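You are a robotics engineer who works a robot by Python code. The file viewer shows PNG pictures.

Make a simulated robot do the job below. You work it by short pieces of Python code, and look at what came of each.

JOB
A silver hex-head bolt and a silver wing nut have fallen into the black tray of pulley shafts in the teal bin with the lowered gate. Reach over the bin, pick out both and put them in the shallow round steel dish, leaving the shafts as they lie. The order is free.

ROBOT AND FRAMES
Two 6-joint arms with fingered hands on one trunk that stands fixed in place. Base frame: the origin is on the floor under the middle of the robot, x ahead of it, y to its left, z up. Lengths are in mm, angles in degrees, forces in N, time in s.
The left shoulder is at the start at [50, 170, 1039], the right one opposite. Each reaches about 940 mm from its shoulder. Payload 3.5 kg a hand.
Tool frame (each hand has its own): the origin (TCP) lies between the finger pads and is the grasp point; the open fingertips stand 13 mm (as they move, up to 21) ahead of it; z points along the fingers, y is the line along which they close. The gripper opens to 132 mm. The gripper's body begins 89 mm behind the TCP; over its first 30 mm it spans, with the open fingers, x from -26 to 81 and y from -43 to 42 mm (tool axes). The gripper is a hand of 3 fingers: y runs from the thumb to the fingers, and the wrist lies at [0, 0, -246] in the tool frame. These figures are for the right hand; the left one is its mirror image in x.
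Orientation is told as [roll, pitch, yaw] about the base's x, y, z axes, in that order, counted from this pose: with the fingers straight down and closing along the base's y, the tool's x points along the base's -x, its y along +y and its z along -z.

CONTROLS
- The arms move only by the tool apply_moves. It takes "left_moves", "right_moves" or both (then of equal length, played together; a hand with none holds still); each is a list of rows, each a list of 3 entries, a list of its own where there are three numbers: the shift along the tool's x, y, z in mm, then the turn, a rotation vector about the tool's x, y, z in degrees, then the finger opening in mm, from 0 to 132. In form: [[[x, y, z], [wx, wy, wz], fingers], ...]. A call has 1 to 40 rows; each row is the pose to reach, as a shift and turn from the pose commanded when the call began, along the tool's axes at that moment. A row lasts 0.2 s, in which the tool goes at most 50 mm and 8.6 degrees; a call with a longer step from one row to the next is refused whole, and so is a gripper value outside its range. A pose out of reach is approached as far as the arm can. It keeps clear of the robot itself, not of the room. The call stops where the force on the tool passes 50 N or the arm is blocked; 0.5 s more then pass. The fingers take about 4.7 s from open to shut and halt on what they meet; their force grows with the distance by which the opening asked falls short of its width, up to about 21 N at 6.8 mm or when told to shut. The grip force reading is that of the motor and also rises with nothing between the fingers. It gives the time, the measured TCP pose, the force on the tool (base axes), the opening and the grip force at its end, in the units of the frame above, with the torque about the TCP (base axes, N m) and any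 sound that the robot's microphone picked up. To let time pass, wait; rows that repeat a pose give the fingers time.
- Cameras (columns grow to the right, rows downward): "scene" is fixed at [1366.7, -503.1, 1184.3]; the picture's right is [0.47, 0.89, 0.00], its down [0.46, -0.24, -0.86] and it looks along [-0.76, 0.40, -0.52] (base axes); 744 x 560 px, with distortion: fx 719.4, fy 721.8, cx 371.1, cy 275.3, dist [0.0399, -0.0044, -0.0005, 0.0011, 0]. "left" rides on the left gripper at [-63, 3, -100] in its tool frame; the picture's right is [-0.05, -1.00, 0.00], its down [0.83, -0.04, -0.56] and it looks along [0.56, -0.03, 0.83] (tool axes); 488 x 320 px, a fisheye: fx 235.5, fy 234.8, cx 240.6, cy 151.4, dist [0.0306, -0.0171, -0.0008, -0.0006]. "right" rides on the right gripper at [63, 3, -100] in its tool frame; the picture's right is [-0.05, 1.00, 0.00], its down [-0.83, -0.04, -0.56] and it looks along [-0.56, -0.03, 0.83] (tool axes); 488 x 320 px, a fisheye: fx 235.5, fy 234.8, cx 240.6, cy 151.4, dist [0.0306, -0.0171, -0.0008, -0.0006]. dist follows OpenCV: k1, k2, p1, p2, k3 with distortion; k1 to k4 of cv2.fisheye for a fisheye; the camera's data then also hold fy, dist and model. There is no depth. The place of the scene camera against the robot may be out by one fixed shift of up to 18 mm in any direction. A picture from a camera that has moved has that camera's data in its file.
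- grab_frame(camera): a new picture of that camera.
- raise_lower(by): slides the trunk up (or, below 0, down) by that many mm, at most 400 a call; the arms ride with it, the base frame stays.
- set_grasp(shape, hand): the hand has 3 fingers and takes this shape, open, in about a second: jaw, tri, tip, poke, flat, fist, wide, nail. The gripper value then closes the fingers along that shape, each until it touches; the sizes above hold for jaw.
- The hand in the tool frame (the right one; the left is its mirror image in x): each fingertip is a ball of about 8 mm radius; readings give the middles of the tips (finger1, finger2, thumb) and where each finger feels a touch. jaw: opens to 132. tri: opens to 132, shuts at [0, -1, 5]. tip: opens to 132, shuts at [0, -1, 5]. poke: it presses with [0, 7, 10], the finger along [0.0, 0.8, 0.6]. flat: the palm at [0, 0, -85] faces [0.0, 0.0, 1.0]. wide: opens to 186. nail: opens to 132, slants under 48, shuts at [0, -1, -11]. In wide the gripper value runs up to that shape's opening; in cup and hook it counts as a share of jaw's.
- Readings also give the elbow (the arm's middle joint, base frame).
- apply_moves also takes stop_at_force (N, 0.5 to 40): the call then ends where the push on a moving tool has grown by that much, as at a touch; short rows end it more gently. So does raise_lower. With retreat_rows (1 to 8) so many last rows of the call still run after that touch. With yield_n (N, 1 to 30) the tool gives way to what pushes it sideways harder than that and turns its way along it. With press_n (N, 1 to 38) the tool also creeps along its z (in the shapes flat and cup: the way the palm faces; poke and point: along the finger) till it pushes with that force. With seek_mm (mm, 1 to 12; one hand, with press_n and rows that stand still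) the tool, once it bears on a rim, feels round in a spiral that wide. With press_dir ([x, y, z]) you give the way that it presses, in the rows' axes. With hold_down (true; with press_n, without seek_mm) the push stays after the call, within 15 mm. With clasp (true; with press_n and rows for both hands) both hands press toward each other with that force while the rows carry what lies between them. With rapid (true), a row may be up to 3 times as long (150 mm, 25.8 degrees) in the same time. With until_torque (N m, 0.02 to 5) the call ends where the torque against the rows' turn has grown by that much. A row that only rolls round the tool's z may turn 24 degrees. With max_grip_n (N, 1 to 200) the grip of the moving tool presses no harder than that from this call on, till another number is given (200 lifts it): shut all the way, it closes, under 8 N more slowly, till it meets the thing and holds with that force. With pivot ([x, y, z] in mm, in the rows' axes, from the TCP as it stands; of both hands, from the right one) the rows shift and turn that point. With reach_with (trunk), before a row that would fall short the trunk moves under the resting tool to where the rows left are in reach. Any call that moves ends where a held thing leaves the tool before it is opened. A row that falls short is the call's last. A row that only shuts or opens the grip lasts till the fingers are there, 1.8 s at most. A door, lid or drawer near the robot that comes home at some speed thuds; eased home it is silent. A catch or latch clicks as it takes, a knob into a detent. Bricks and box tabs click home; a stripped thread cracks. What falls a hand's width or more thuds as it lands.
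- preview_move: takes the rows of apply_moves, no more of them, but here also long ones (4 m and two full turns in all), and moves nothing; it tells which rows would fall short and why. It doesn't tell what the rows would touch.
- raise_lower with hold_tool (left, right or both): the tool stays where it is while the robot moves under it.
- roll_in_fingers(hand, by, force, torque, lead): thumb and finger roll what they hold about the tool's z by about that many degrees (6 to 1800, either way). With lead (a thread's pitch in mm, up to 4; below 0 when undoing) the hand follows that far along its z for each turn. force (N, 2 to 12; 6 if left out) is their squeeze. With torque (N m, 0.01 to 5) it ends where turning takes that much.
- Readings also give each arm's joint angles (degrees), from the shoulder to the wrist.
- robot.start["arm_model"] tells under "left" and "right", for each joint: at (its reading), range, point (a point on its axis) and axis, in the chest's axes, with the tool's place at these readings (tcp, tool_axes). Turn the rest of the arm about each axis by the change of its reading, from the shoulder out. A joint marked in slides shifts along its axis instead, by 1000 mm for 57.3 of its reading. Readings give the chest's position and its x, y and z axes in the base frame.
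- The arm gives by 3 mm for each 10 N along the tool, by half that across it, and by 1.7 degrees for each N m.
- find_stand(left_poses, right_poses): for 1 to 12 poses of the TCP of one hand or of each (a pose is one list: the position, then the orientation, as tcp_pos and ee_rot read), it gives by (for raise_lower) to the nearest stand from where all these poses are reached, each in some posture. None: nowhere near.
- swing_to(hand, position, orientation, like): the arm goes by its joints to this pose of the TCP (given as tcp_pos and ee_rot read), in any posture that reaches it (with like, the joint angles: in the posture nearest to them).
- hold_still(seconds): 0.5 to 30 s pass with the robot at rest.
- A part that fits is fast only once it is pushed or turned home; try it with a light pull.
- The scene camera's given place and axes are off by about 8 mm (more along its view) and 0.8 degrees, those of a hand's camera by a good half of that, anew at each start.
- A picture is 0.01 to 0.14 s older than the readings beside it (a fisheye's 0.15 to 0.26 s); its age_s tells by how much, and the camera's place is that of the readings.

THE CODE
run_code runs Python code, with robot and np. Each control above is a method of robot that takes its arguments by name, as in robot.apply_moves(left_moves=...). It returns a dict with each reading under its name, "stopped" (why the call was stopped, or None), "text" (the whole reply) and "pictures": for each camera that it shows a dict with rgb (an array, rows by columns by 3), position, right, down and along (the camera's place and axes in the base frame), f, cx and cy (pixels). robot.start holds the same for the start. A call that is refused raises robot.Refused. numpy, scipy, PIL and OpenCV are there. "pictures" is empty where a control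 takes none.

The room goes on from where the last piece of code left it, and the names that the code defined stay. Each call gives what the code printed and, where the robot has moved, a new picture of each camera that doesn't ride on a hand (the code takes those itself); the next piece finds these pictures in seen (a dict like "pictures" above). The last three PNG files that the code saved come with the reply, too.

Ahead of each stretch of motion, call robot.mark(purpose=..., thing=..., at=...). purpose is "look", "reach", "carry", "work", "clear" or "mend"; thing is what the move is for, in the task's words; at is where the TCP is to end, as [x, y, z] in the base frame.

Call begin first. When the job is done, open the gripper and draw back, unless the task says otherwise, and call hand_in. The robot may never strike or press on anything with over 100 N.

Request:
begin()

```text
The code runs in /workdir/runs/start0.
time: 0.0
left_tcp_pos: [659.6, 63.6, 887.7]
left_ee_rot: [0.0, 0.0, 0.0]
left_contact_force: [0.0, 0.4, -0.6]
left_ft_torque: [0.0, 0.01, 0.02]
left_opening: 131.9
left_grasp_force: 0.1
left_shape: jaw
left_fingertips: [[-12.1, 73.5, 4.7], [11.4, 73.5, 5.0], [0.9, -75.4, 4.0]]
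left_joint angles: [-9.8, 98.9, 0.0, 11.7, 0.0, -98.9, 99.8]
left_elbow: [561.1, 81.4, 1122.1]
right_tcp_pos: [505.9, -440.0, 865.3]
right_ee_rot: [0.0, 0.1, 0.0]
right_contact_force: [-0.6, 0.4, 0.3]
right_ft_torque: [-0.01, -0.01, 0.0]
right_opening: 131.8
right_grasp_force: 0.0
right_shape: jaw
right_fingertips: [[11.7, 73.3, 4.3], [-12.2, 74.0, 4.6], [-0.5, -75.0, 4.0]]
right_joint angles: [30.7, 97.9, 0.0, 6.5, 0.0, -97.9, -120.7]
right_elbow: [418.8, -390.3, 1096.9]
trunk travel left (down, up): [-524.0, 186.0]
chest position: [1.5, -0.1, 1037.8]
chest axes: [[1.0, 0.0, -0.001], [0.0, 1.0, 0.0005], [0.001, -0.0005, 1.0]]
at 0 s; pictures: scene
```

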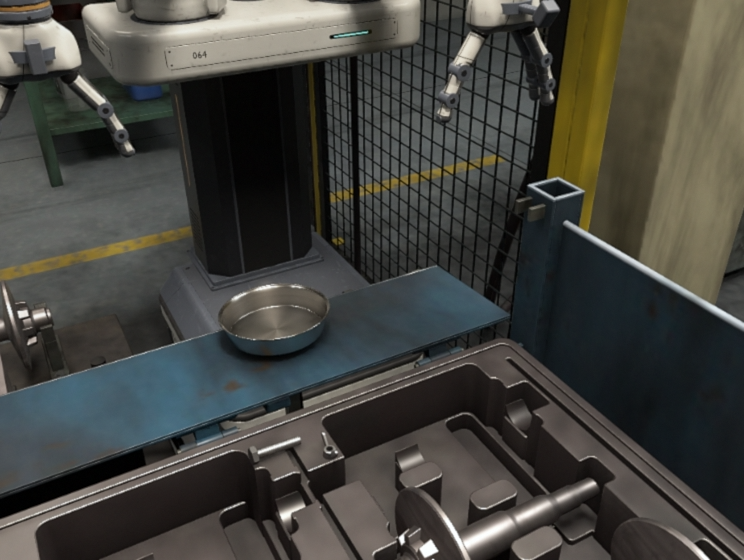

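```python
from PIL import Image
import cv2, json
print(robot.start.keys())
print(robot.start['arm_model'])
P={}
for c in ['scene','left','right']:
    r=robot.grab_frame(camera=c)
    p=r['pictures'][c]; P[c]=p
    print(c,{k:v for k,v in p.items() if k!='rgb'})
im=Image.fromarray(P['scene']['rgb'])
im.crop((220,400,380,500)).resize((1280,800),Image.BICUBIC).save('a.png')
Image.fromarray(P['left']['rgb']).resize((976,640),Image.BICUBIC).save('l.png')
Image.fromarray(P['right']['rgb']).resize((976,640),Image.BICUBIC).save('r.png')
```

```text
dict_keys(['stopped', 'text', 'time', 'left_tcp_pos', 'left_ee_rot', 'left_contact_force', 'left_ft_torque', 'left_opening', 'left_grasp_force', 'left_shape', 'left_fingertips', 'left_joint angles', 'left_elbow', 'right_tcp_pos', 'right_ee_rot', 'right_contact_force', 'right_ft_torque', 'right_opening', 'right_grasp_force', 'right_shape', 'right_fingertips', 'right_joint angles', 'right_elbow', 'trunk travel left (down, up)', 'chest position', 'chest axes', 'pictures', 'arm_model'])
{'left': {'at': [-9.79, 98.94, 0.0, 11.72, 0.0, -98.93, 99.77], 'range': [[-107.0, 107.0], [38.0, 138.0], [0.0, 0.0], [0.0, 16.0], [-164.0, 164.0], [-115.0, 115.0], [-172.0, 172.0]], 'point': [[49.1, 170.4, -129.3], [49.0, 170.5, 0.7], [341.0, 120.1, 47.7], [559.5, 82.4, 82.8], [559.5, 82.4, 82.8], [656.8, 65.6, 98.4], [656.9, 65.6, 33.4]], 'axis': [[-0.001, 0.0005, 1.0], [-0.1701, -0.9854, 0.0003], [0.0, 0.0, 0.0], [0.9733, -0.1679, 0.1565], [-0.9733, 0.1679, -0.1565], [-0.1701, -0.9854, 0.0003], [-0.0012, 0.0005, 1.0]], 'slides': [False, False, False, True, False, False, False], 'tcp': [657.1, 65.5, -147.9], 'tool_axes': [[-1.0, 0.0004, -0.0012], [0.0004, 1.0, -0.0005], [0.0012, -0.0005, -1.0]]}, 'right': {'at': [30.66, 97.94, 0.0, 6.52, 0.0, -97.94, -120.66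], 'range': [[-107.0, 107.0], [38.0, 138.0], [0.0, 0.0], [0.0, 16.0], [-164.0, 164.0], [-115.0, 115.0], [-172.0, 172.0]], 'point': [[49.1, -169.6, -129.1], [49.0, -169.5, 0.9], [304.5, -321.0, 42.6], [418.5, -388.6, 61.3], [418.5, -388.6, 61.3], [503.6, -439.1, 75.2], [503.7, -439.1, 10.2]], 'axis': [[0.001, -0.0005, -1.0], [-0.51, -0.8602, -0.0001], [0.0, 0.0, 0.0], [0.8518, -0.505, 0.1392], [0.8518, -0.505, 0.1392], [-0.51, -0.8602, 0.0], [0.001, -0.0005, -1.0]], 'slides': [False, False, False, True, False, False, False], 'tcp': [503.9, -439.2, -171.2], 'tool_axes': [[-1.0, 0.0, -0.001], [0.0, 1.0, -0.0005], [0.001, -0.0005, -1.0]]}}
scene {'position': array([1366.7, -503.1, 1184.3]), 'right': array([0.465 , 0.8853, 0.    ]), 'down': array([ 0.4563, -0.2397, -0.8569]), 'along': array([-0.7587,  0.3985, -0.5154]), 'f': 719.4, 'cx': 371.1, 'cy': 275.3, 'fy': 721.8, 'dist': array([ 0.0399, -0.0044, -0.0005,  0.0011,  0.    ]), 'model': 'radial', 'age_s': 0.129}
left {'position': array([722.2,  66.4, 990.5]), 'right': array([ 0.0507, -0.9987, -0.0028]), 'down': array([-0.8293, -0.0435,  0.5571]), 'along': array([-0.5566, -0.0259, -0.8304]), 'f': 235.5, 'cx': 240.6, 'cy': 151.4, 'fy': 234.8, 'dist': array([ 0.0306, -0.0171, -0.0008, -0.0006]), 'model': 'fisheye', 'age_s': 0.21}
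right {'position': array([ 442.6, -436.1,  965.2]), 'right': array([ 0.0507,  0.9987, -0.001 ]), 'down': array([ 0.83  , -0.0415,  0.5563]), 'along': array([ 0.5556, -0.0291, -0.831 ]), 'f': 235.5, 'cx': 240.6, 'cy': 151.4, 'fy': 234.8, 'dist': array([ 0.0306, -0.0171, -0.0008, -0.0006]), 'model': 'fisheye', 'age_s': 0.232}
at 0 s; pictures: a.png, l.png, r.png
```

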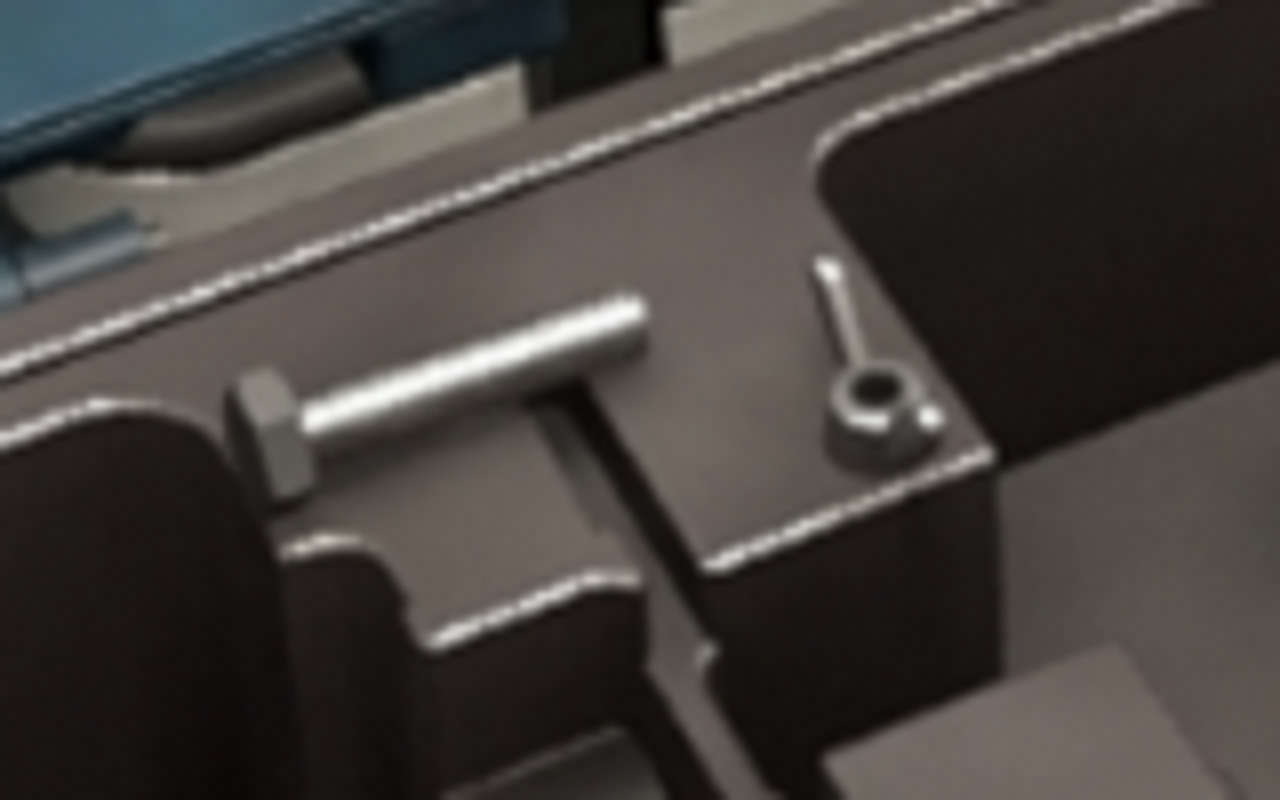

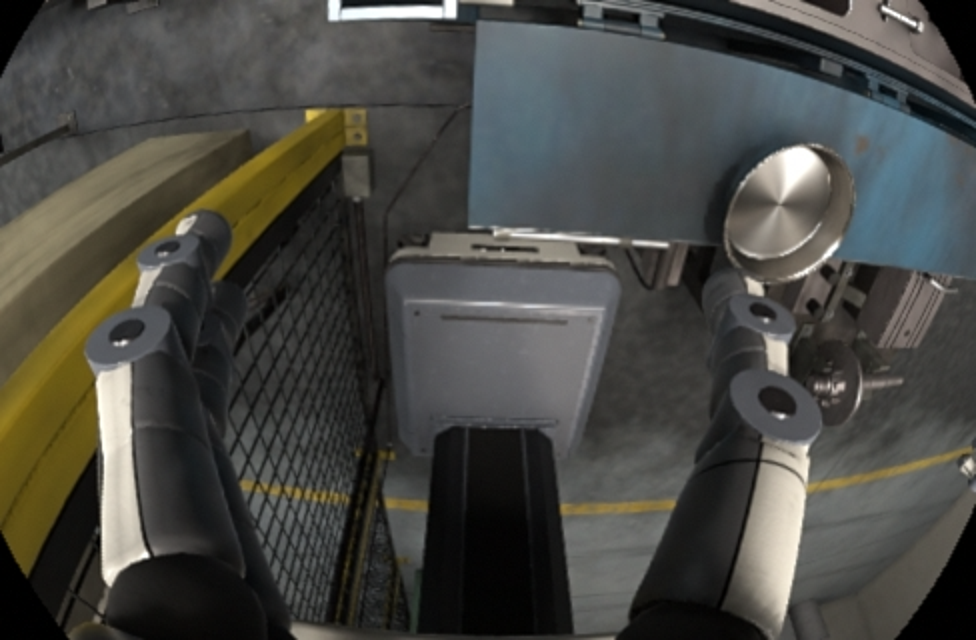

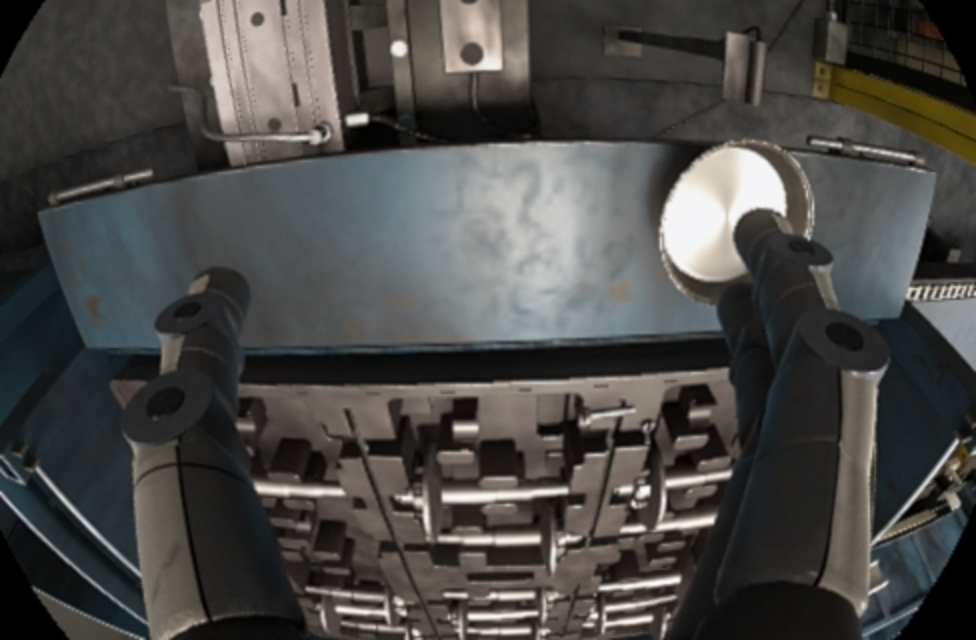

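```python
def ray(p,u,v):
    K=np.array([[p['f'],0,p['cx']],[0,p['fy'],p['cy']],[0,0,1]])
    pt=np.array([[[u,v]]],float)
    if p['model']=='fisheye': n=cv2.fisheye.undistortPoints(pt,K,np.array(p['dist'],float))[0,0]
    else: n=cv2.undistortPoints(pt,K,np.array(p['dist'],float))[0,0]
    d=n[0]*np.array(p['right'])+n[1]*np.array(p['down'])+np.array(p['along'])
    return np.array(p['position'],float),d/np.linalg.norm(d)
def proj(p,X):
    K=np.array([[p['f'],0,p['cx']],[0,p['fy'],p['cy']],[0,0,1]])
    X=np.atleast_2d(X).astype(float)-p['position']
    C=np.stack([X@p['right'],X@p['down'],X@p['along']],1).reshape(-1,1,3)
    if p['model']=='fisheye': uv=cv2.fisheye.projectPoints(C,np.zeros(3),np.zeros(3),K,np.array(p['dist'],float))[0]
    else: uv=cv2.projectPoints(C,np.zeros(3),np.zeros(3),K,np.array(p['dist'],float))[0]
    return uv.reshape(-1,2)
def tri(*rs):
    A=np.zeros((3,3));b=np.zeros(3)
    for o,d in rs:
        M=np.eye(3)-np.outer(d,d);A+=M;b+=M@o
    X=np.linalg.solve(A,b)
    return X,[round(float(np.linalg.norm(np.cross(X-o,d))),1) for o,d in rs]
def onz(p,u,v,z):
    o,d=ray(p,u,v); return o+d*(z-o[2])/d[2]
def crop(p,box,s,name,gamma=1.0):
    x0,y0,x1,y1=box
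    a=p['rgb']
    if gamma!=1: a=(255*(a/255.)**gamma).astype(np.uint8)
    Image.fromarray(a).crop(box).resize(((x1-x0)*s,(y1-y0)*s),Image.BICUBIC).save(name)
# pixel in crop -> original: u = x0 + (X+0.5)/s -0.5
crop(P['right'],(270,180,350,240),12,'r.png')
crop(P['left'],(408,0,488,50),12,'l.png')
crop(P['scene'],(200,265,350,375),7,'a.png')
```

```text
at 0 s; pictures: r.png, l.png, a.png
```

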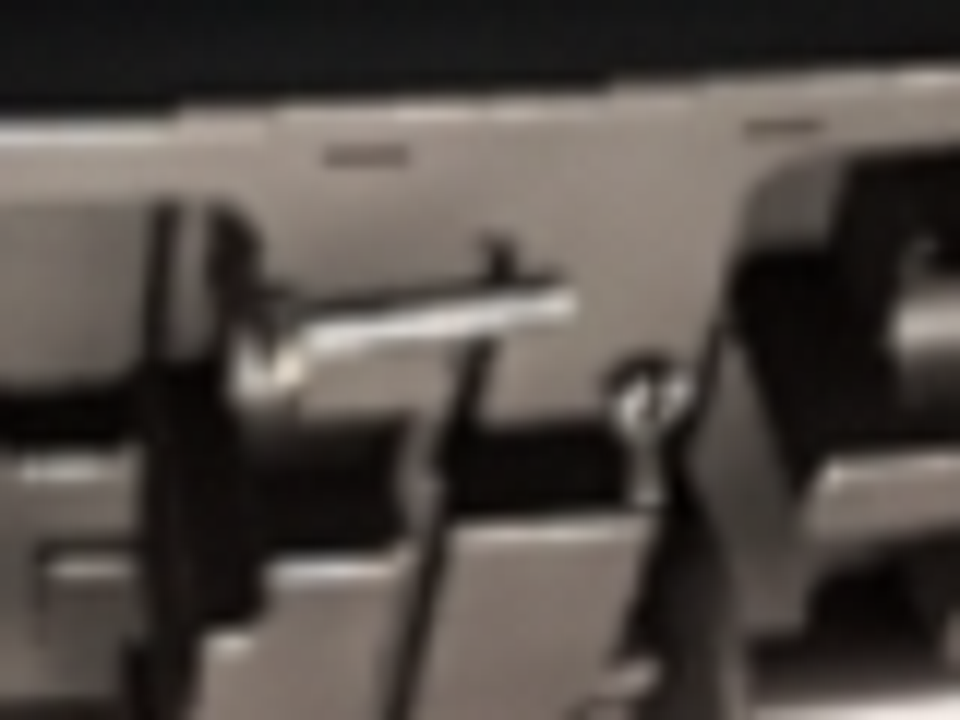

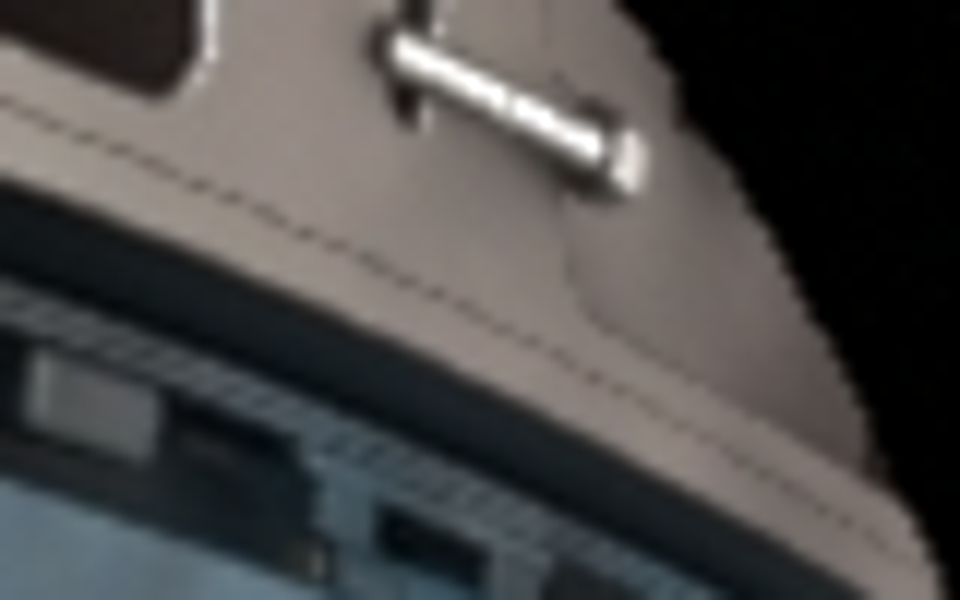

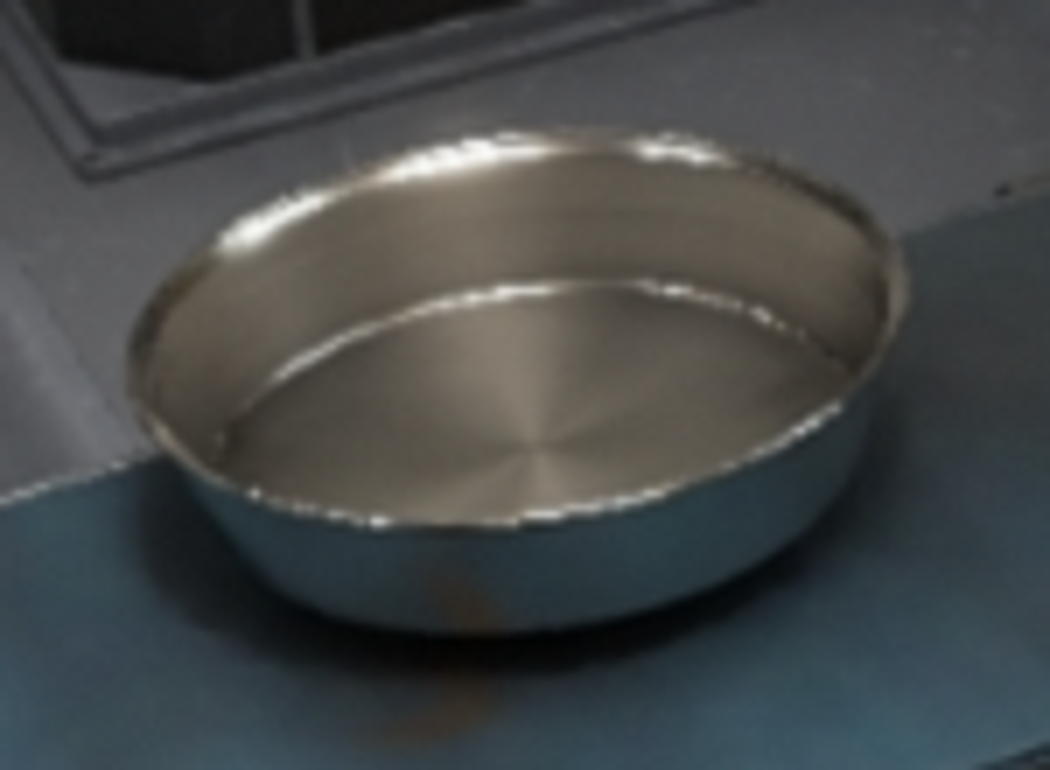

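```python
def cp(box,s,X,Y): return (box[0]+(X+.5)/s-.5, box[1]+(Y+.5)/s-.5)
S=lambda X,Y: ray(P['scene'],*cp((220,400),8,X,Y))
Rr=lambda X,Y: ray(P['right'],*cp((270,180),12,X,Y))
L=lambda X,Y: ray(P['left'],*cp((408,0),12,X,Y))
np.set_printoptions(precision=1,suppress=True)
for n,rs in {'head':[S(268,435),Rr(265,350),L(615,155)],'tip':[S(640,325),Rr(575,295),L(385,45)],
  'nut':[S(875,390),Rr(650,402)],'corner':[S(995,455),Rr(695,420)],'corner2':[S(705,570),Rr(478,428)],
  'dish':[ray(P['scene'],*cp((200,265),7,535,450)),ray(P['right'],727/2-.25,216/2-.25),ray(P['left'],782/2-.25,204/2-.25)],
  'gatecorner':[ray(P['scene'],436,266),ray(P['right'],936/2,172/2),ray(P['left'],469/2,226/2)],
  'gatecorner2':[ray(P['scene'],510,316),ray(P['right'],899/2,316/2),ray(P['left'],477/2,20/2)]}.items():
    print(n,tri(*rs), [tri(rs[i],rs[j]) for i,j in [(0,1),(0,2),(1,2)]] if len(rs)==3 else '')
```

```text
head (array([ 818.4, -349.2,  628.2]), [6.4, 3.1, 4.8]) [(array([ 816.5, -351.2,  631.5]), [3.9, 3.9]), (array([ 817.5, -351.4,  625.7]), [5.1, 5.1]), (array([ 821. , -345.6,  626.9]), [1.3, 1.3])]
tip (array([ 815.7, -293.2,  622.7]), [8.1, 5.2, 4.5]) [(array([ 813.4, -295.4,  625.5]), [6.1, 6.1]), (array([ 815.3, -297. ,  619.1]), [5.5, 5.5]), (array([ 817.6, -287.7,  623.2]), [0.4, 0.4])]
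nut (array([ 842.4, -274.8,  628.3]), [4.7, 4.7]) 
corner (array([ 855.2, -262.5,  622.8]), [5.5, 5.5]) 
corner2 (array([ 854.8, -305.1,  620.8]), [4.7, 4.7]) 
dish (array([ 595.5, -235.4,  612.8]), [8.7, 5.1, 6.1]) [(array([ 593.7, -239.1,  618.1]), [5.6, 5.6]), (array([ 593.1, -239. ,  608. ]), [6.4, 6.4]), (array([ 598.5, -229.3,  611.6]), [1.2, 1.2])]
gatecorner (array([536.7,  62.1, 599. ]), [10.4, 1.4, 9.6]) [(array([535.8,  51.4, 606. ]), [1.8, 1.8]), (array([533.9,  62.8, 595.5]), [9.9, 9.9]), (array([539.9,  70.1, 593.8]), [1.1, 1.1])]
gatecorner2 (array([720.4,  64.9, 615.6]), [7.7, 1.4, 6.9]) [(array([718.2,  58.2, 618.6]), [2.7, 2.7]), (array([719.6,  65.2, 613.4]), [7.2, 7.2]), (array([724.1,  70.8, 613. ]), [0.2, 0.2])]
at 0 s; pictures: none, as the robot has not moved
```

```python
from scipy.spatial.transform import Rotation as Ro
R0=np.diag([-1.,1,-1])
def Rof(rpy): return Ro.from_euler('xyz',rpy,degrees=True).as_matrix()@R0
def rpyof(R): return Ro.from_matrix(R@R0.T).as_euler('xyz',degrees=True)
print(Rof([0,-25,0])[:,2]*100)
for n,pos in {'bolt':[818,-320,628],'nut':[843,-273,628],'dish':[597,-232,625]}.items():
    for pit in [0,-15,-20,-25,-30]:
        r=robot.find_stand(right_poses=[pos+[0,pit,0]])
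        print(n,pit,r['text'])
for z in [636,640]:
    a=onz(P['scene'],*cp((220,400),8,825,268),z);b=onz(P['scene'],*cp((220,400),8,932,418),z)
    print(a,b,np.linalg.norm(a-b),np.degrees(np.arctan2(*(b-a)[1::-1])))
```

```text
[ 42.3   0.  -90.6]
bolt 0 by: None
bolt -15 by: None
bolt -20 by: None
bolt -25 by: None
bolt -30 by: None
nut 0 by: None
nut -15 by: None
nut -20 by: None
nut -25 by: None
nut -30 by: None
dish 0 by: -100.0
dish -15 by: 0.0
dish -20 by: 0.0
dish -25 by: 0.0
dish -30 by: 0.0
[ 827.8 -279.3  636. ] [ 859.7 -278.4  636. ] 31.94000076697427 1.6408688481865978
[ 831.7 -281.   640. ] [ 863.4 -280.   640. ] 31.706989636082803 1.6408688481866425
at 0 s; pictures: scene
```

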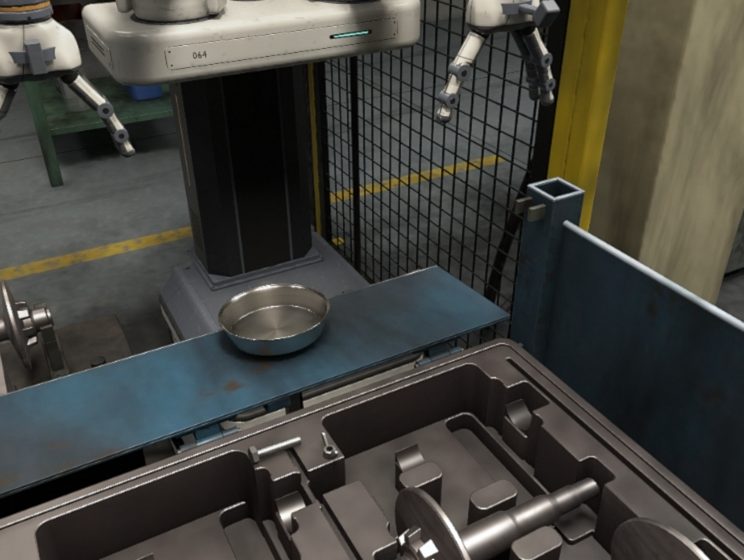

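```python
AM=robot.start['arm_model']['right']
def fk(q,chest=np.array([1.5,-0.1,1037.8])):
    T=np.eye(4); pts=[]
    for i in range(7):
        d=q[i]-AM['at'][i]; a=np.array(AM['axis'][i]); p=np.array(AM['point'][i])
        M=np.eye(4)
        if np.linalg.norm(a)>0:
            if AM['slides'][i]: M[:3,3]=a*d*1000/57.3
            else:
                M[:3,:3]=Ro.from_rotvec(a*np.radians(d)).as_matrix(); M[:3,3]=p-M[:3,:3]@p
        T=T@M
        pts.append(T[:3,:3]@p+T[:3,3]+chest)
    return T[:3,:3]@AM['tcp']+T[:3,3]+chest, T[:3,:3]@np.array(AM['tool_axes']).T, np.array(pts)
print(fk([11,90,0,16,0,-65,-90]))
for n,pos in {'bolt':[818,-320,628],'nut':[843,-273,628]}.items():
    for pit in [-30,-35,-40,-45,-50,-60]:
        out=[]
        for spin in [0,90,180,-90]:
            R=Rof([0,pit,-9])@Ro.from_euler('z',spin,degrees=True).as_matrix()
            r=robot.find_stand(right_poses=[pos+list(map(float,rpyof(R)))])
            out.append(r['text'])
        print(n,pit,out)
```

```text
(array([ 839.3, -323. ,  816.2]), array([[-0.9,  0.2,  0.4],
       [ 0.2,  1. , -0.1],
       [-0.4, -0. , -0.9]]), array([[  50.6, -169.7,  908.7],
       [  50.5, -169.6, 1038.7],
       [ 344.9, -226.9, 1039. ],
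       [ 638.7, -284. , 1039.3],
       [ 638.7, -284. , 1039.3],
       [ 736.8, -303.1, 1039.4],
       [ 763.8, -308.3,  980.6]]))
bolt -30 ['by: -200.0', 'by: -200.0', 'by: -200.0', 'by: None']
bolt -35 ['by: -200.0', 'by: -200.0', 'by: -200.0', 'by: None']
bolt -40 ['by: -200.0', 'by: -200.0', 'by: -200.0', 'by: None']
bolt -45 ['by: -200.0', 'by: -200.0', 'by: -200.0', 'by: 0.0']
bolt -50 ['by: -200.0', 'by: -200.0', 'by: -200.0', 'by: -100.0']
bolt -60 ['by: -300.0', 'by: -300.0', 'by: -300.0', 'by: -200.0']
nut -30 ['by: None', 'by: None', 'by: None', 'by: None']
nut -35 ['by: -200.0', 'by: -200.0', 'by: -200.0', 'by: None']
nut -40 ['by: -200.0', 'by: -200.0', 'by: -200.0', 'by: None']
nut -45 ['by: -200.0', 'by: -200.0', 'by: -200.0', 'by: None']
nut -50 ['by: -200.0', 'by: -200.0', 'by: -200.0', 'by: None']
nut -60 ['by: -300.0', 'by: -300.0', 'by: -300.0', 'by: -200.0']
at 0 s; pictures: scene
```

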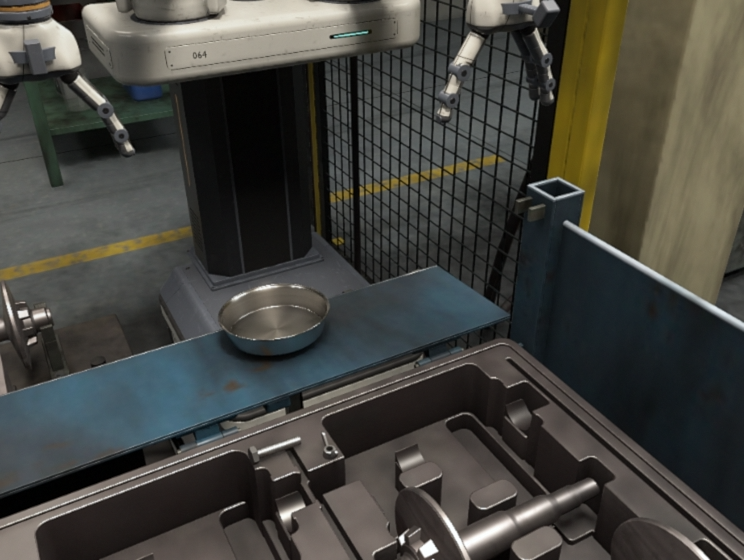

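```python
st=dict(robot.start)
def rows_to(poses,cur):
    p0,Rc=cur; out=[]
    for p,R,g in poses:
        out.append([list(map(float,Rc.T@(np.array(p)-p0))),list(map(float,Ro.from_matrix(Rc.T@R).as_rotvec(degrees=True))),float(g)])
    return out
cur=(np.array(st['right_tcp_pos']),Rof(st['right_ee_rot']))
Rz=lambda a: Ro.from_euler('z',a,degrees=True).as_matrix()
for n,pos,spin in [('bolt',[818,-328,628+160],90),('nut',[843,-273,628+160],0)]:
    for pit in [-20,-22,-24,-26,-28,-30,-32]:
        r=robot.preview_move(right_moves=rows_to([(pos,Rof([0,pit,0])@Rz(spin),30)],cur))
        print(n,pit,r['text'])
crop(P['scene'],(500,160,600,240),8,'a.png')
crop(P['left'],(150,0,270,40),8,'l.png')
```

```text
bolt -20 every row is in reach
right fingertips at the last pose, as now bent (base frame): [[888.0, -316.0, 810.0], [888.0, -340.0, 810.0], [748.0, -328.0, 760.0]]
bolt -22 every row is in reach
right fingertips at the last pose, as now bent (base frame): [[887.0, -316.0, 813.0], [887.0, -340.0, 813.0], [749.0, -328.0, 758.0]]
bolt -24 every row is in reach
right fingertips at the last pose, as now bent (base frame): [[887.0, -316.0, 815.0], [887.0, -340.0, 815.0], [750.0, -328.0, 755.0]]
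bolt -26 every row is in reach
right fingertips at the last pose, as now bent (base frame): [[886.0, -316.0, 818.0], [886.0, -340.0, 818.0], [751.0, -328.0, 753.0]]
bolt -28 every row is in reach
right fingertips at the last pose, as now bent (base frame): [[885.0, -316.0, 820.0], [885.0, -340.0, 820.0], [753.0, -328.0, 751.0]]
bolt -30 every row is in reach
right fingertips at the last pose, as now bent (base frame): [[883.0, -316.0, 822.0], [883.0, -340.0, 822.0], [754.0, -328.0, 749.0]]
bolt -32 every row is in reach
right fingertips at the last pose, as now bent (base frame): [[882.0, -316.0, 825.0], [882.0, -340.0, 825.0], [756.0, -328.0, 746.0]]
nut -20 right hand would fall short: row 1 (row 1: joint 3 at its end (1 is at the shoulder); short by 29.0 mm and 1.0 degrees; no clear posture reaches the last pose from here; it does with the tool turned by [0.0, -30.0, 0.0] degrees about the base axes; with reach_with the robot looks for a place from which the rows are in reach)
right fingertips at the last pose, as now bent (base frame): [[832.0, -199.0, 781.0], [855.0, -199.0, 789.0], [843.0, -348.0, 786.0]]
nut -22 right hand would fall short: row 1 (row 1: joint 3 at its end (1 is at the shoulder); short by 17.0 mm and 1.0 degrees; no clear posture reaches the last pose from here; it does with the tool turned by [0.0, -30.0, 0.0] degrees about the base axes; with reach_with the robot looks for a place from which the rows are in reach)
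right fingertips at the last pose, as now bent (base frame): [[833.0, -199.0, 781.0], [855.0, -199.0, 790.0], [843.0, -348.0, 786.0]]
nut -24 every row is in reach
right fingertips at the last pose, as now bent (base frame): [[833.0, -199.0, 780.0], [855.0, -199.0, 790.0], [844.0, -348.0, 786.0]]
nut -26 every row is in reach
right fingertips at the last pose, as now bent (base frame): [[833.0, -199.0, 780.0], [855.0, -199.0, 791.0], [844.0, -348.0, 786.0]]
nut -28 every row is in reach
right fingertips at the last pose, as now bent (base frame): [[834.0, -199.0, 780.0], [855.0, -199.0, 791.0], [844.0, -348.0, 786.0]]
nut -30 every row is in reach
right fingertips at the last pose, as now bent (base frame): [[834.0, -199.0, 779.0], [855.0, -199.0, 791.0], [844.0, -348.0, 786.0]]
nut -32 every row is in reach
right fingertips at the last pose, as now bent (base frame): [[834.0, -199.0, 779.0], [855.0, -199.0, 792.0], [844.0, -348.0, 786.0]]
at 0 s; pictures: scene, a.png, l.png
```

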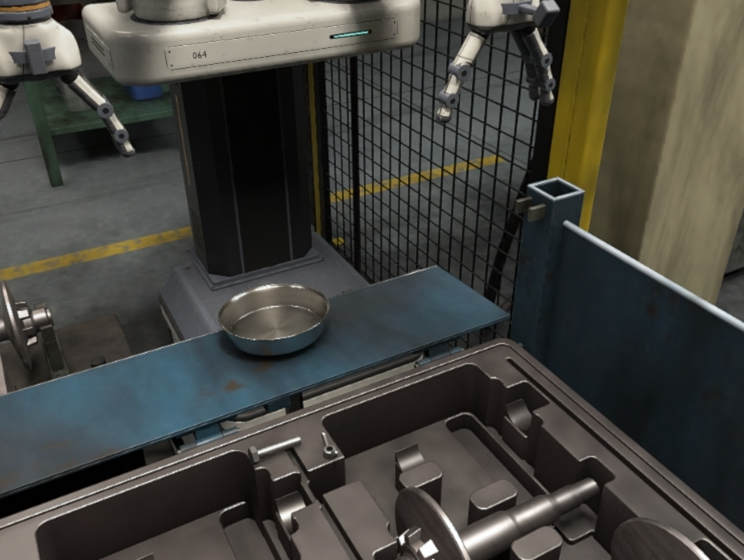

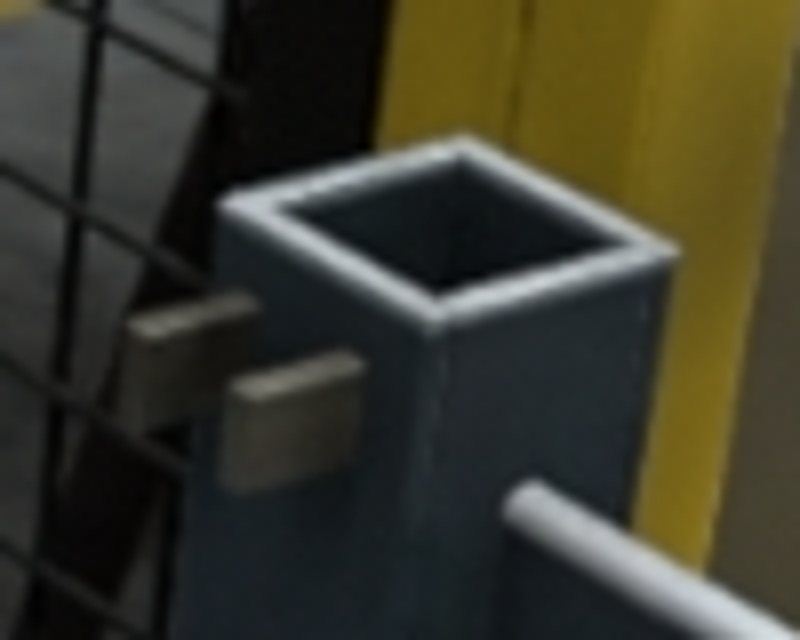

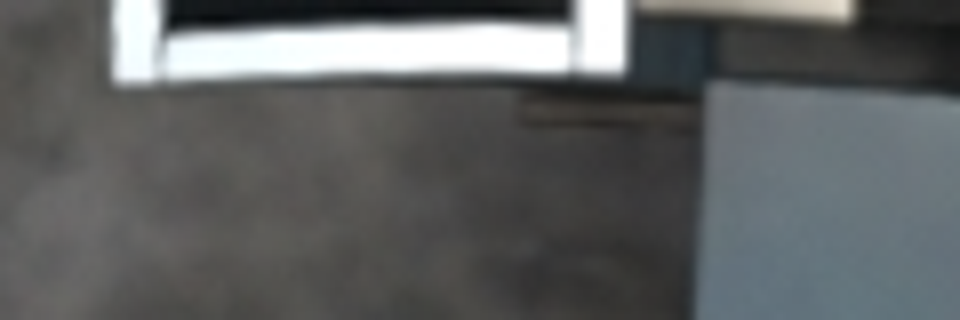

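```python
for a,b in [((218,200),(628,75)),((465,135),(112,85)),((125,320),(855,22))]:
    print(tri(ray(P['scene'],*cp((500,160),8,*a)),ray(P['left'],*cp((150,0),8,*b))))
# scene camera check against known fingertips
for h in ['left','right']:
    R=Rof(st[h+'_ee_rot']); T=np.array(st[h+'_fingertips'])@R.T+st[h+'_tcp_pos']
    print(h,T,proj(P['scene'],T),proj(P[h],T)*2)
crop(P['scene'],(420,0,580,140),6,'a.png')
crop(P['scene'],(0,20,160,170),6,'b.png')
```

```text
(array([718.3,  69.4, 811.9]), [8.4, 8.4])
(array([719.4, 115.8, 815.6]), [7.2, 7.2])
(array([724.6,  48.6, 797.7]), [8.8, 8.8])
left [[671.7 137.1 883. ]
 [648.2 137.1 882.7]
 [658.7 -11.8 883.7]] [[559.1 110.9]
 [547.2 106.1]
 [457.  125.9]] [[216.2 226.3]
 [233.8 296.9]
 [736.3 291.2]]
right [[ 494.2 -366.7  861. ]
 [ 518.1 -366.   860.7]
 [ 506.4 -515.   861.3]] [[137.9 148.9]
 [143.  155.6]
 [  5.2 174.2]] [[748.6 236.1]
 [731.7 308.2]
 [221.9 297.4]]
at 0 s; pictures: a.png, b.png
```

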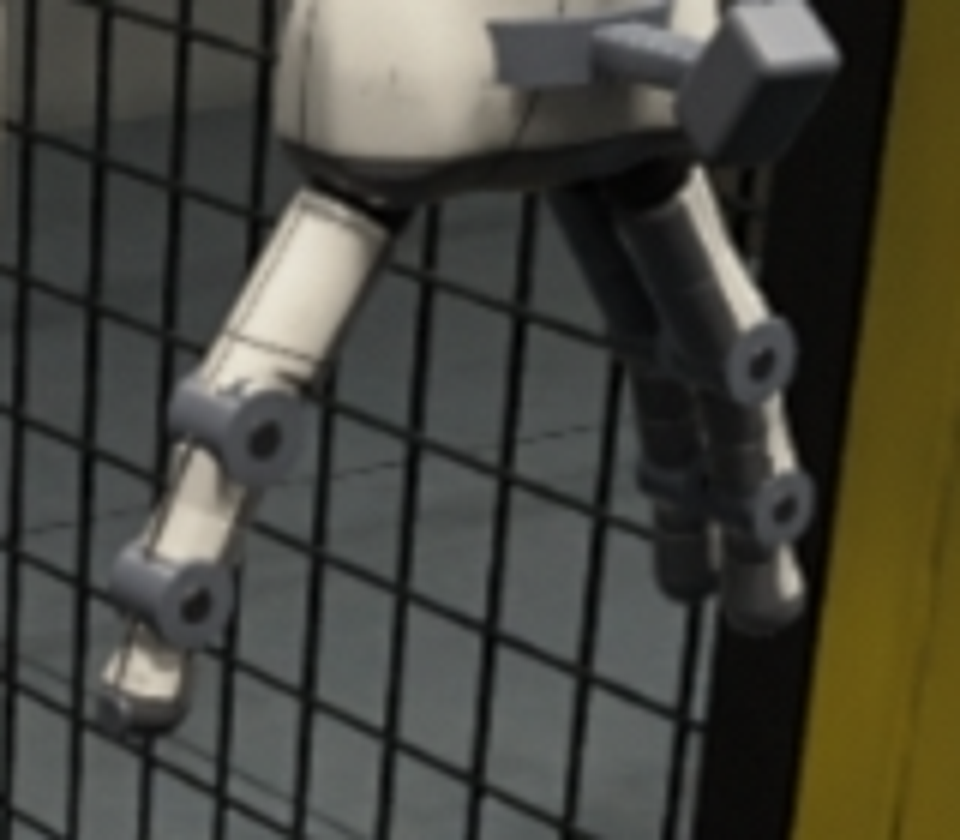

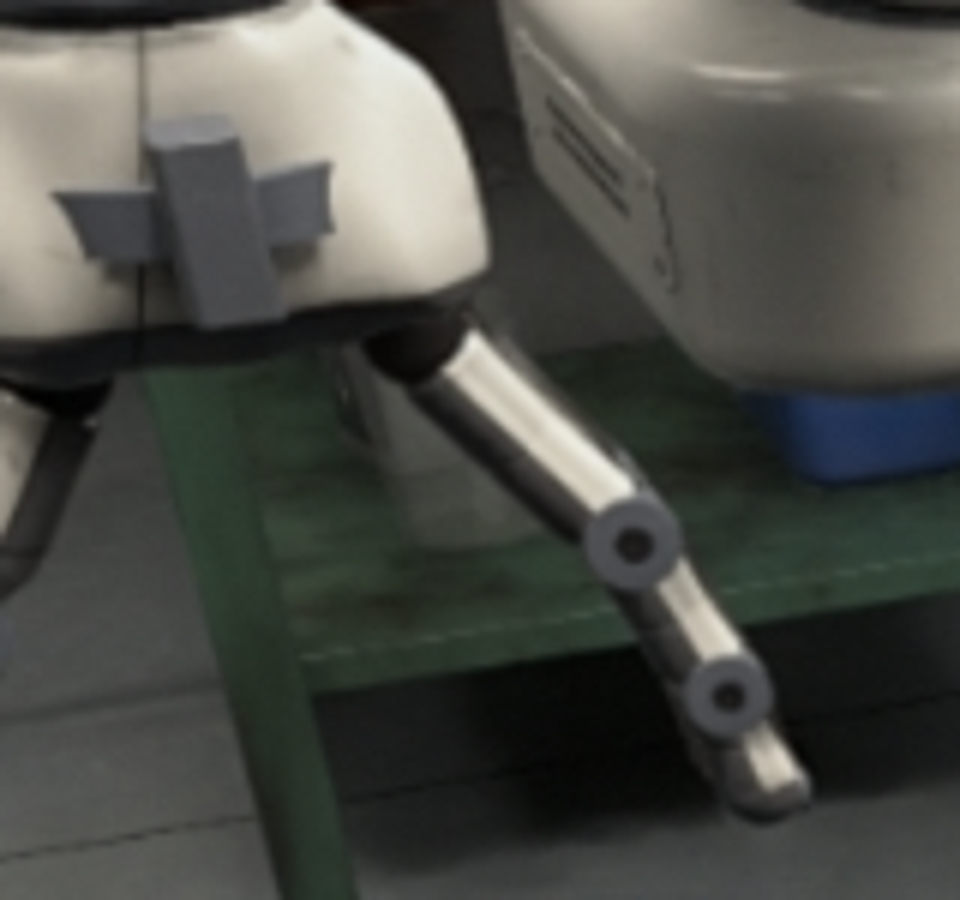

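```python
views=[]  # (picture, tcp pos, R, fingertips)
def upd(r):
    global st
    st.update({k:v for k,v in r.items() if k!='pictures'})
    return r
def pose(): return np.array(st['right_tcp_pos'],float),Rof(st['right_ee_rot'])
def show(r):
    print('\n'.join(l for l in r['text'].split('\n') if not l.startswith('left')))
def snap():
    r=robot.grab_frame(camera='right'); p=r['pictures']['right']
    views.append((p,*pose(),np.array(st['right_fingertips']))); return p
views.append((P['right'],*pose(),np.array(st['right_fingertips'])))
robot.mark(purpose='reach',thing='silver wing nut',at=[845,-270,622])
r=upd(robot.set_grasp(shape='nail',hand='right')); show(r)
r=upd(robot.raise_lower(by=-160,hold_tool='left')); print(r['text'])
p=snap(); crop(p,(0,0,488,320),2,'r.png')
```

```text
time: 0.9
right_tcp_pos: [505.8, -440.1, 865.3]
right_ee_rot: [0.1, 0.1, 0.0]
right_contact_force: [0.0, 0.2, 0.9]
right_ft_torque: [-0.01, 0.01, -0.02]
right_opening: 131.8
right_grasp_force: 0.1
right_shape: nail
right_fingertips: [[11.7, 73.3, 4.3], [-12.2, 74.0, 4.6], [-0.5, -75.0, 4.0]]
right_joint angles: [30.7, 97.9, 0.0, 6.5, 0.0, -98.0, -120.7]
right_elbow: [418.8, -390.3, 1096.9]
trunk travel left (down, up): [-524.0, 186.0]
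chest position: [1.5, -0.1, 1037.8]
chest axes: [[1.0, 0.0, -0.001], [0.0, 1.0, 0.0005], [0.001, -0.0005, 1.0]]
time: 3.7
left_tcp_pos: [659.6, 63.7, 888.1]
left_ee_rot: [0.1, 0.1, 0.0]
left_contact_force: [0.4, 0.3, 0.3]
left_ft_torque: [0.02, 0.04, 0.01]
left_opening: 131.9
left_grasp_force: 0.1
left_shape: jaw
left_fingertips: [[-12.1, 73.5, 4.7], [11.4, 73.5, 5.0], [0.9, -75.4, 4.0]]
left_joint angles: [-9.8, 112.5, 0.0, 14.2, 0.0, -112.5, 99.8]
left_elbow: [568.2, 81.4, 1099.3]
right_tcp_pos: [504.7, -439.6, 706.3]
right_ee_rot: [0.1, 0.1, 0.0]
right_contact_force: [-0.3, 0.4, -0.2]
right_ft_torque: [0.0, -0.01, -0.02]
right_opening: 131.8
right_grasp_force: 0.0
right_shape: nail
right_fingertips: [[11.7, 73.3, 4.3], [-12.2, 74.0, 4.6], [-0.5, -75.0, 4.0]]
right_joint angles: [30.7, 97.7, 0.0, 6.5, 0.0, -97.8, -120.7]
right_elbow: [418.4, -386.5, 940.9]
trunk travel left (down, up): [-364.0, 346.0]
chest position: [0.6, -0.6, 879.9]
chest axes: [[1.0, 0.0, -0.0011], [0.0, 1.0, 0.0005], [0.0011, -0.0005, 1.0]]
at 4 s; pictures: scene, r.png
```

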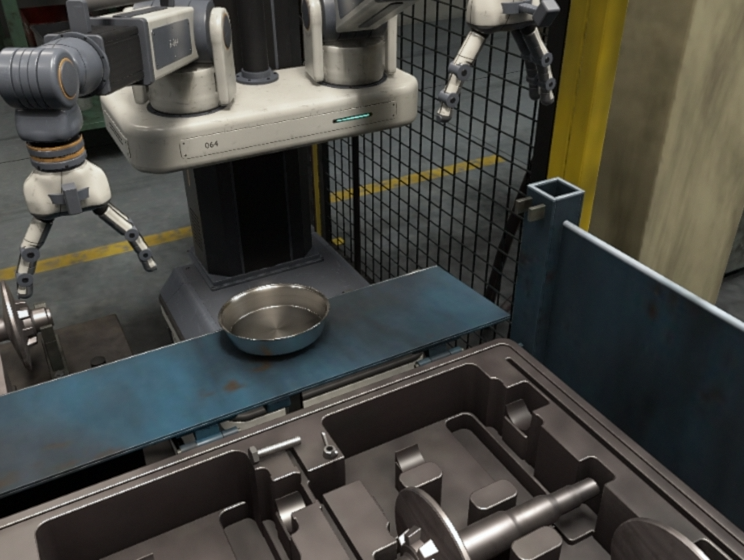

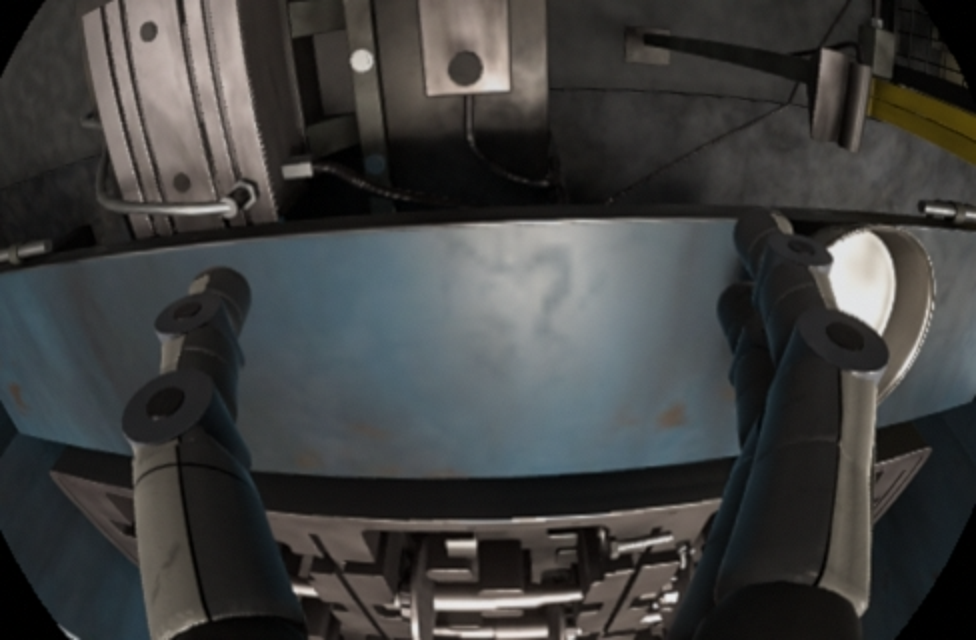

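```python
from scipy.spatial.transform import Slerp
def ease(t): return 0.5-0.5*np.cos(np.pi*t)
def bez(pts,t):
    pts=[np.array(p,float) for p in pts]
    while len(pts)>1: pts=[a*(1-t)+b*t for a,b in zip(pts,pts[1:])]
    return pts[0]
def path(via,R1,g1,n,g0=None,rot=(0,1)):
    p0,Rc=pose(); sl=Slerp([0,1],Ro.from_matrix([Rc,R1])); out=[]
    if g0 is None: g0=g1
    for i in range(1,n+1):
        t=i/n; s=ease(t); sr=ease(np.clip((t-rot[0])/(rot[1]-rot[0]),0,1))
        out.append((bez([p0]+list(via),s),sl(sr).as_matrix(),g0+(g1-g0)*t))
    return out
def go(poses,**kw):
    r=upd(robot.apply_moves(right_moves=rows_to(poses,pose()),**kw)); show(r); return r
ps=path([[785,-305,680]],Rof([0,-24,0]),66,12,g0=132)
print(robot.preview_move(right_moves=rows_to(ps,pose()))['text'])
r=go(ps)
p=snap(); crop(p,(0,0,488,320),3,'r.png')
```

```text
every row is in reach
right fingertips at the last pose, as now bent (base frame): [[776.0, -231.0, 671.0], [798.0, -231.0, 681.0], [787.0, -380.0, 677.0]]
time: 7.1
right_tcp_pos: [786.0, -305.3, 679.3]
right_ee_rot: [-0.2, -24.2, -0.1]
right_contact_force: [0.4, 0.8, -0.7]
right_ft_torque: [0.01, 0.01, -0.02]
right_opening: 67.2
right_grasp_force: 0.1
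right_shape: nail
right_fingertips: [[11.9, 35.9, 1.7], [-12.0, 35.7, 1.2], [-0.5, -37.6, 1.9]]
right_joint angles: [12.0, 92.2, 0.0, 13.1, 5.0, -68.6, -102.6]
right_elbow: [586.6, -283.5, 900.5]
right joints allow a turn about the tool's z of: [270.0, -70.0]
trunk travel left (down, up): [-364.0, 346.0]
chest position: [0.7, -0.5, 880.1]
chest axes: [[1.0, 0.0, -0.0012], [0.0, 1.0, 0.0003], [0.0012, -0.0003, 1.0]]
at 7 s; pictures: scene, r.png
```

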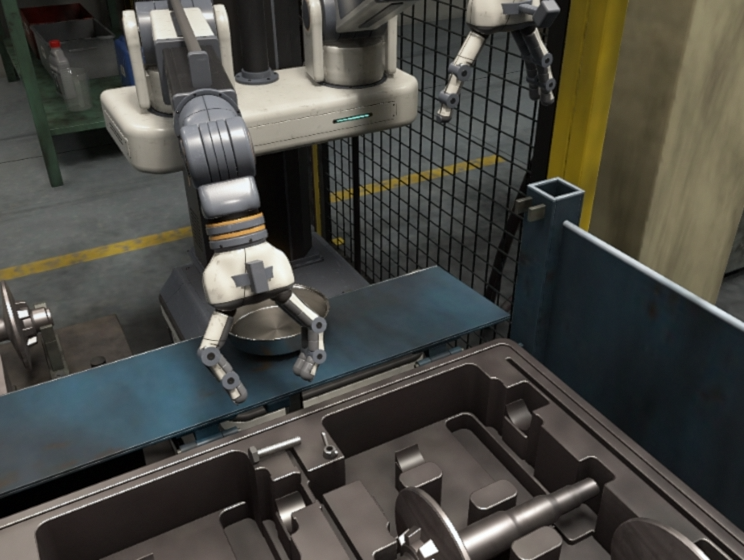

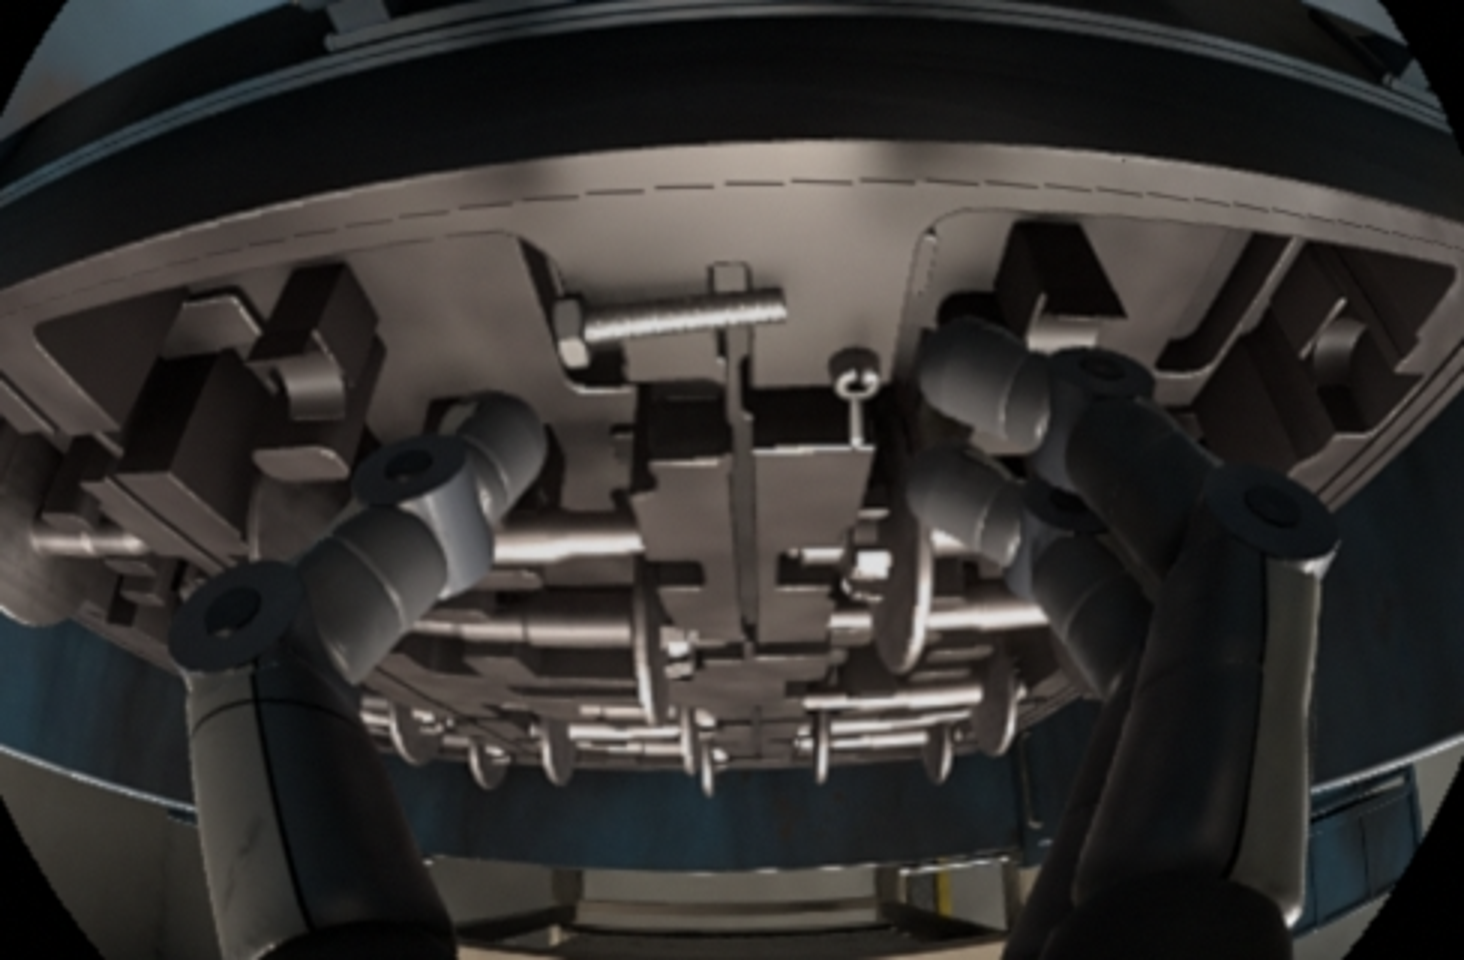

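```python
def avg(cam,n=6):
    ps=[robot.grab_frame(camera=cam)['pictures'][cam] for _ in range(n)]
    q=dict(ps[-1]); q['rgb']=np.mean([x['rgb'] for x in ps],0).round().astype(np.uint8); return q
p2=avg('right'); s2=avg('scene'); views[-1]=(p2,)+views[-1][1:]
crop(p2,(170,70,320,170),10,'r.png',0.7)
crop(s2,(200,330,360,480),7,'a.png',0.7)
p0,R=pose(); T=np.array(st['right_fingertips'])@R.T+p0
print(T,proj(s2,T),proj(p2,T),p2['position'])
```

```text
[[ 776.  -269.4  672.8]
 [ 797.6 -269.6  683. ]
 [ 787.1 -342.9  677.9]] [[310.5 376.5]
 [317.8 380.3]
 [250.8 399.2]] [[312.4 119.5]
 [307.7 159. ]
 [171.6 146.6]] [ 686.6 -302.   746. ]
at 7 s; pictures: r.png, a.png
```

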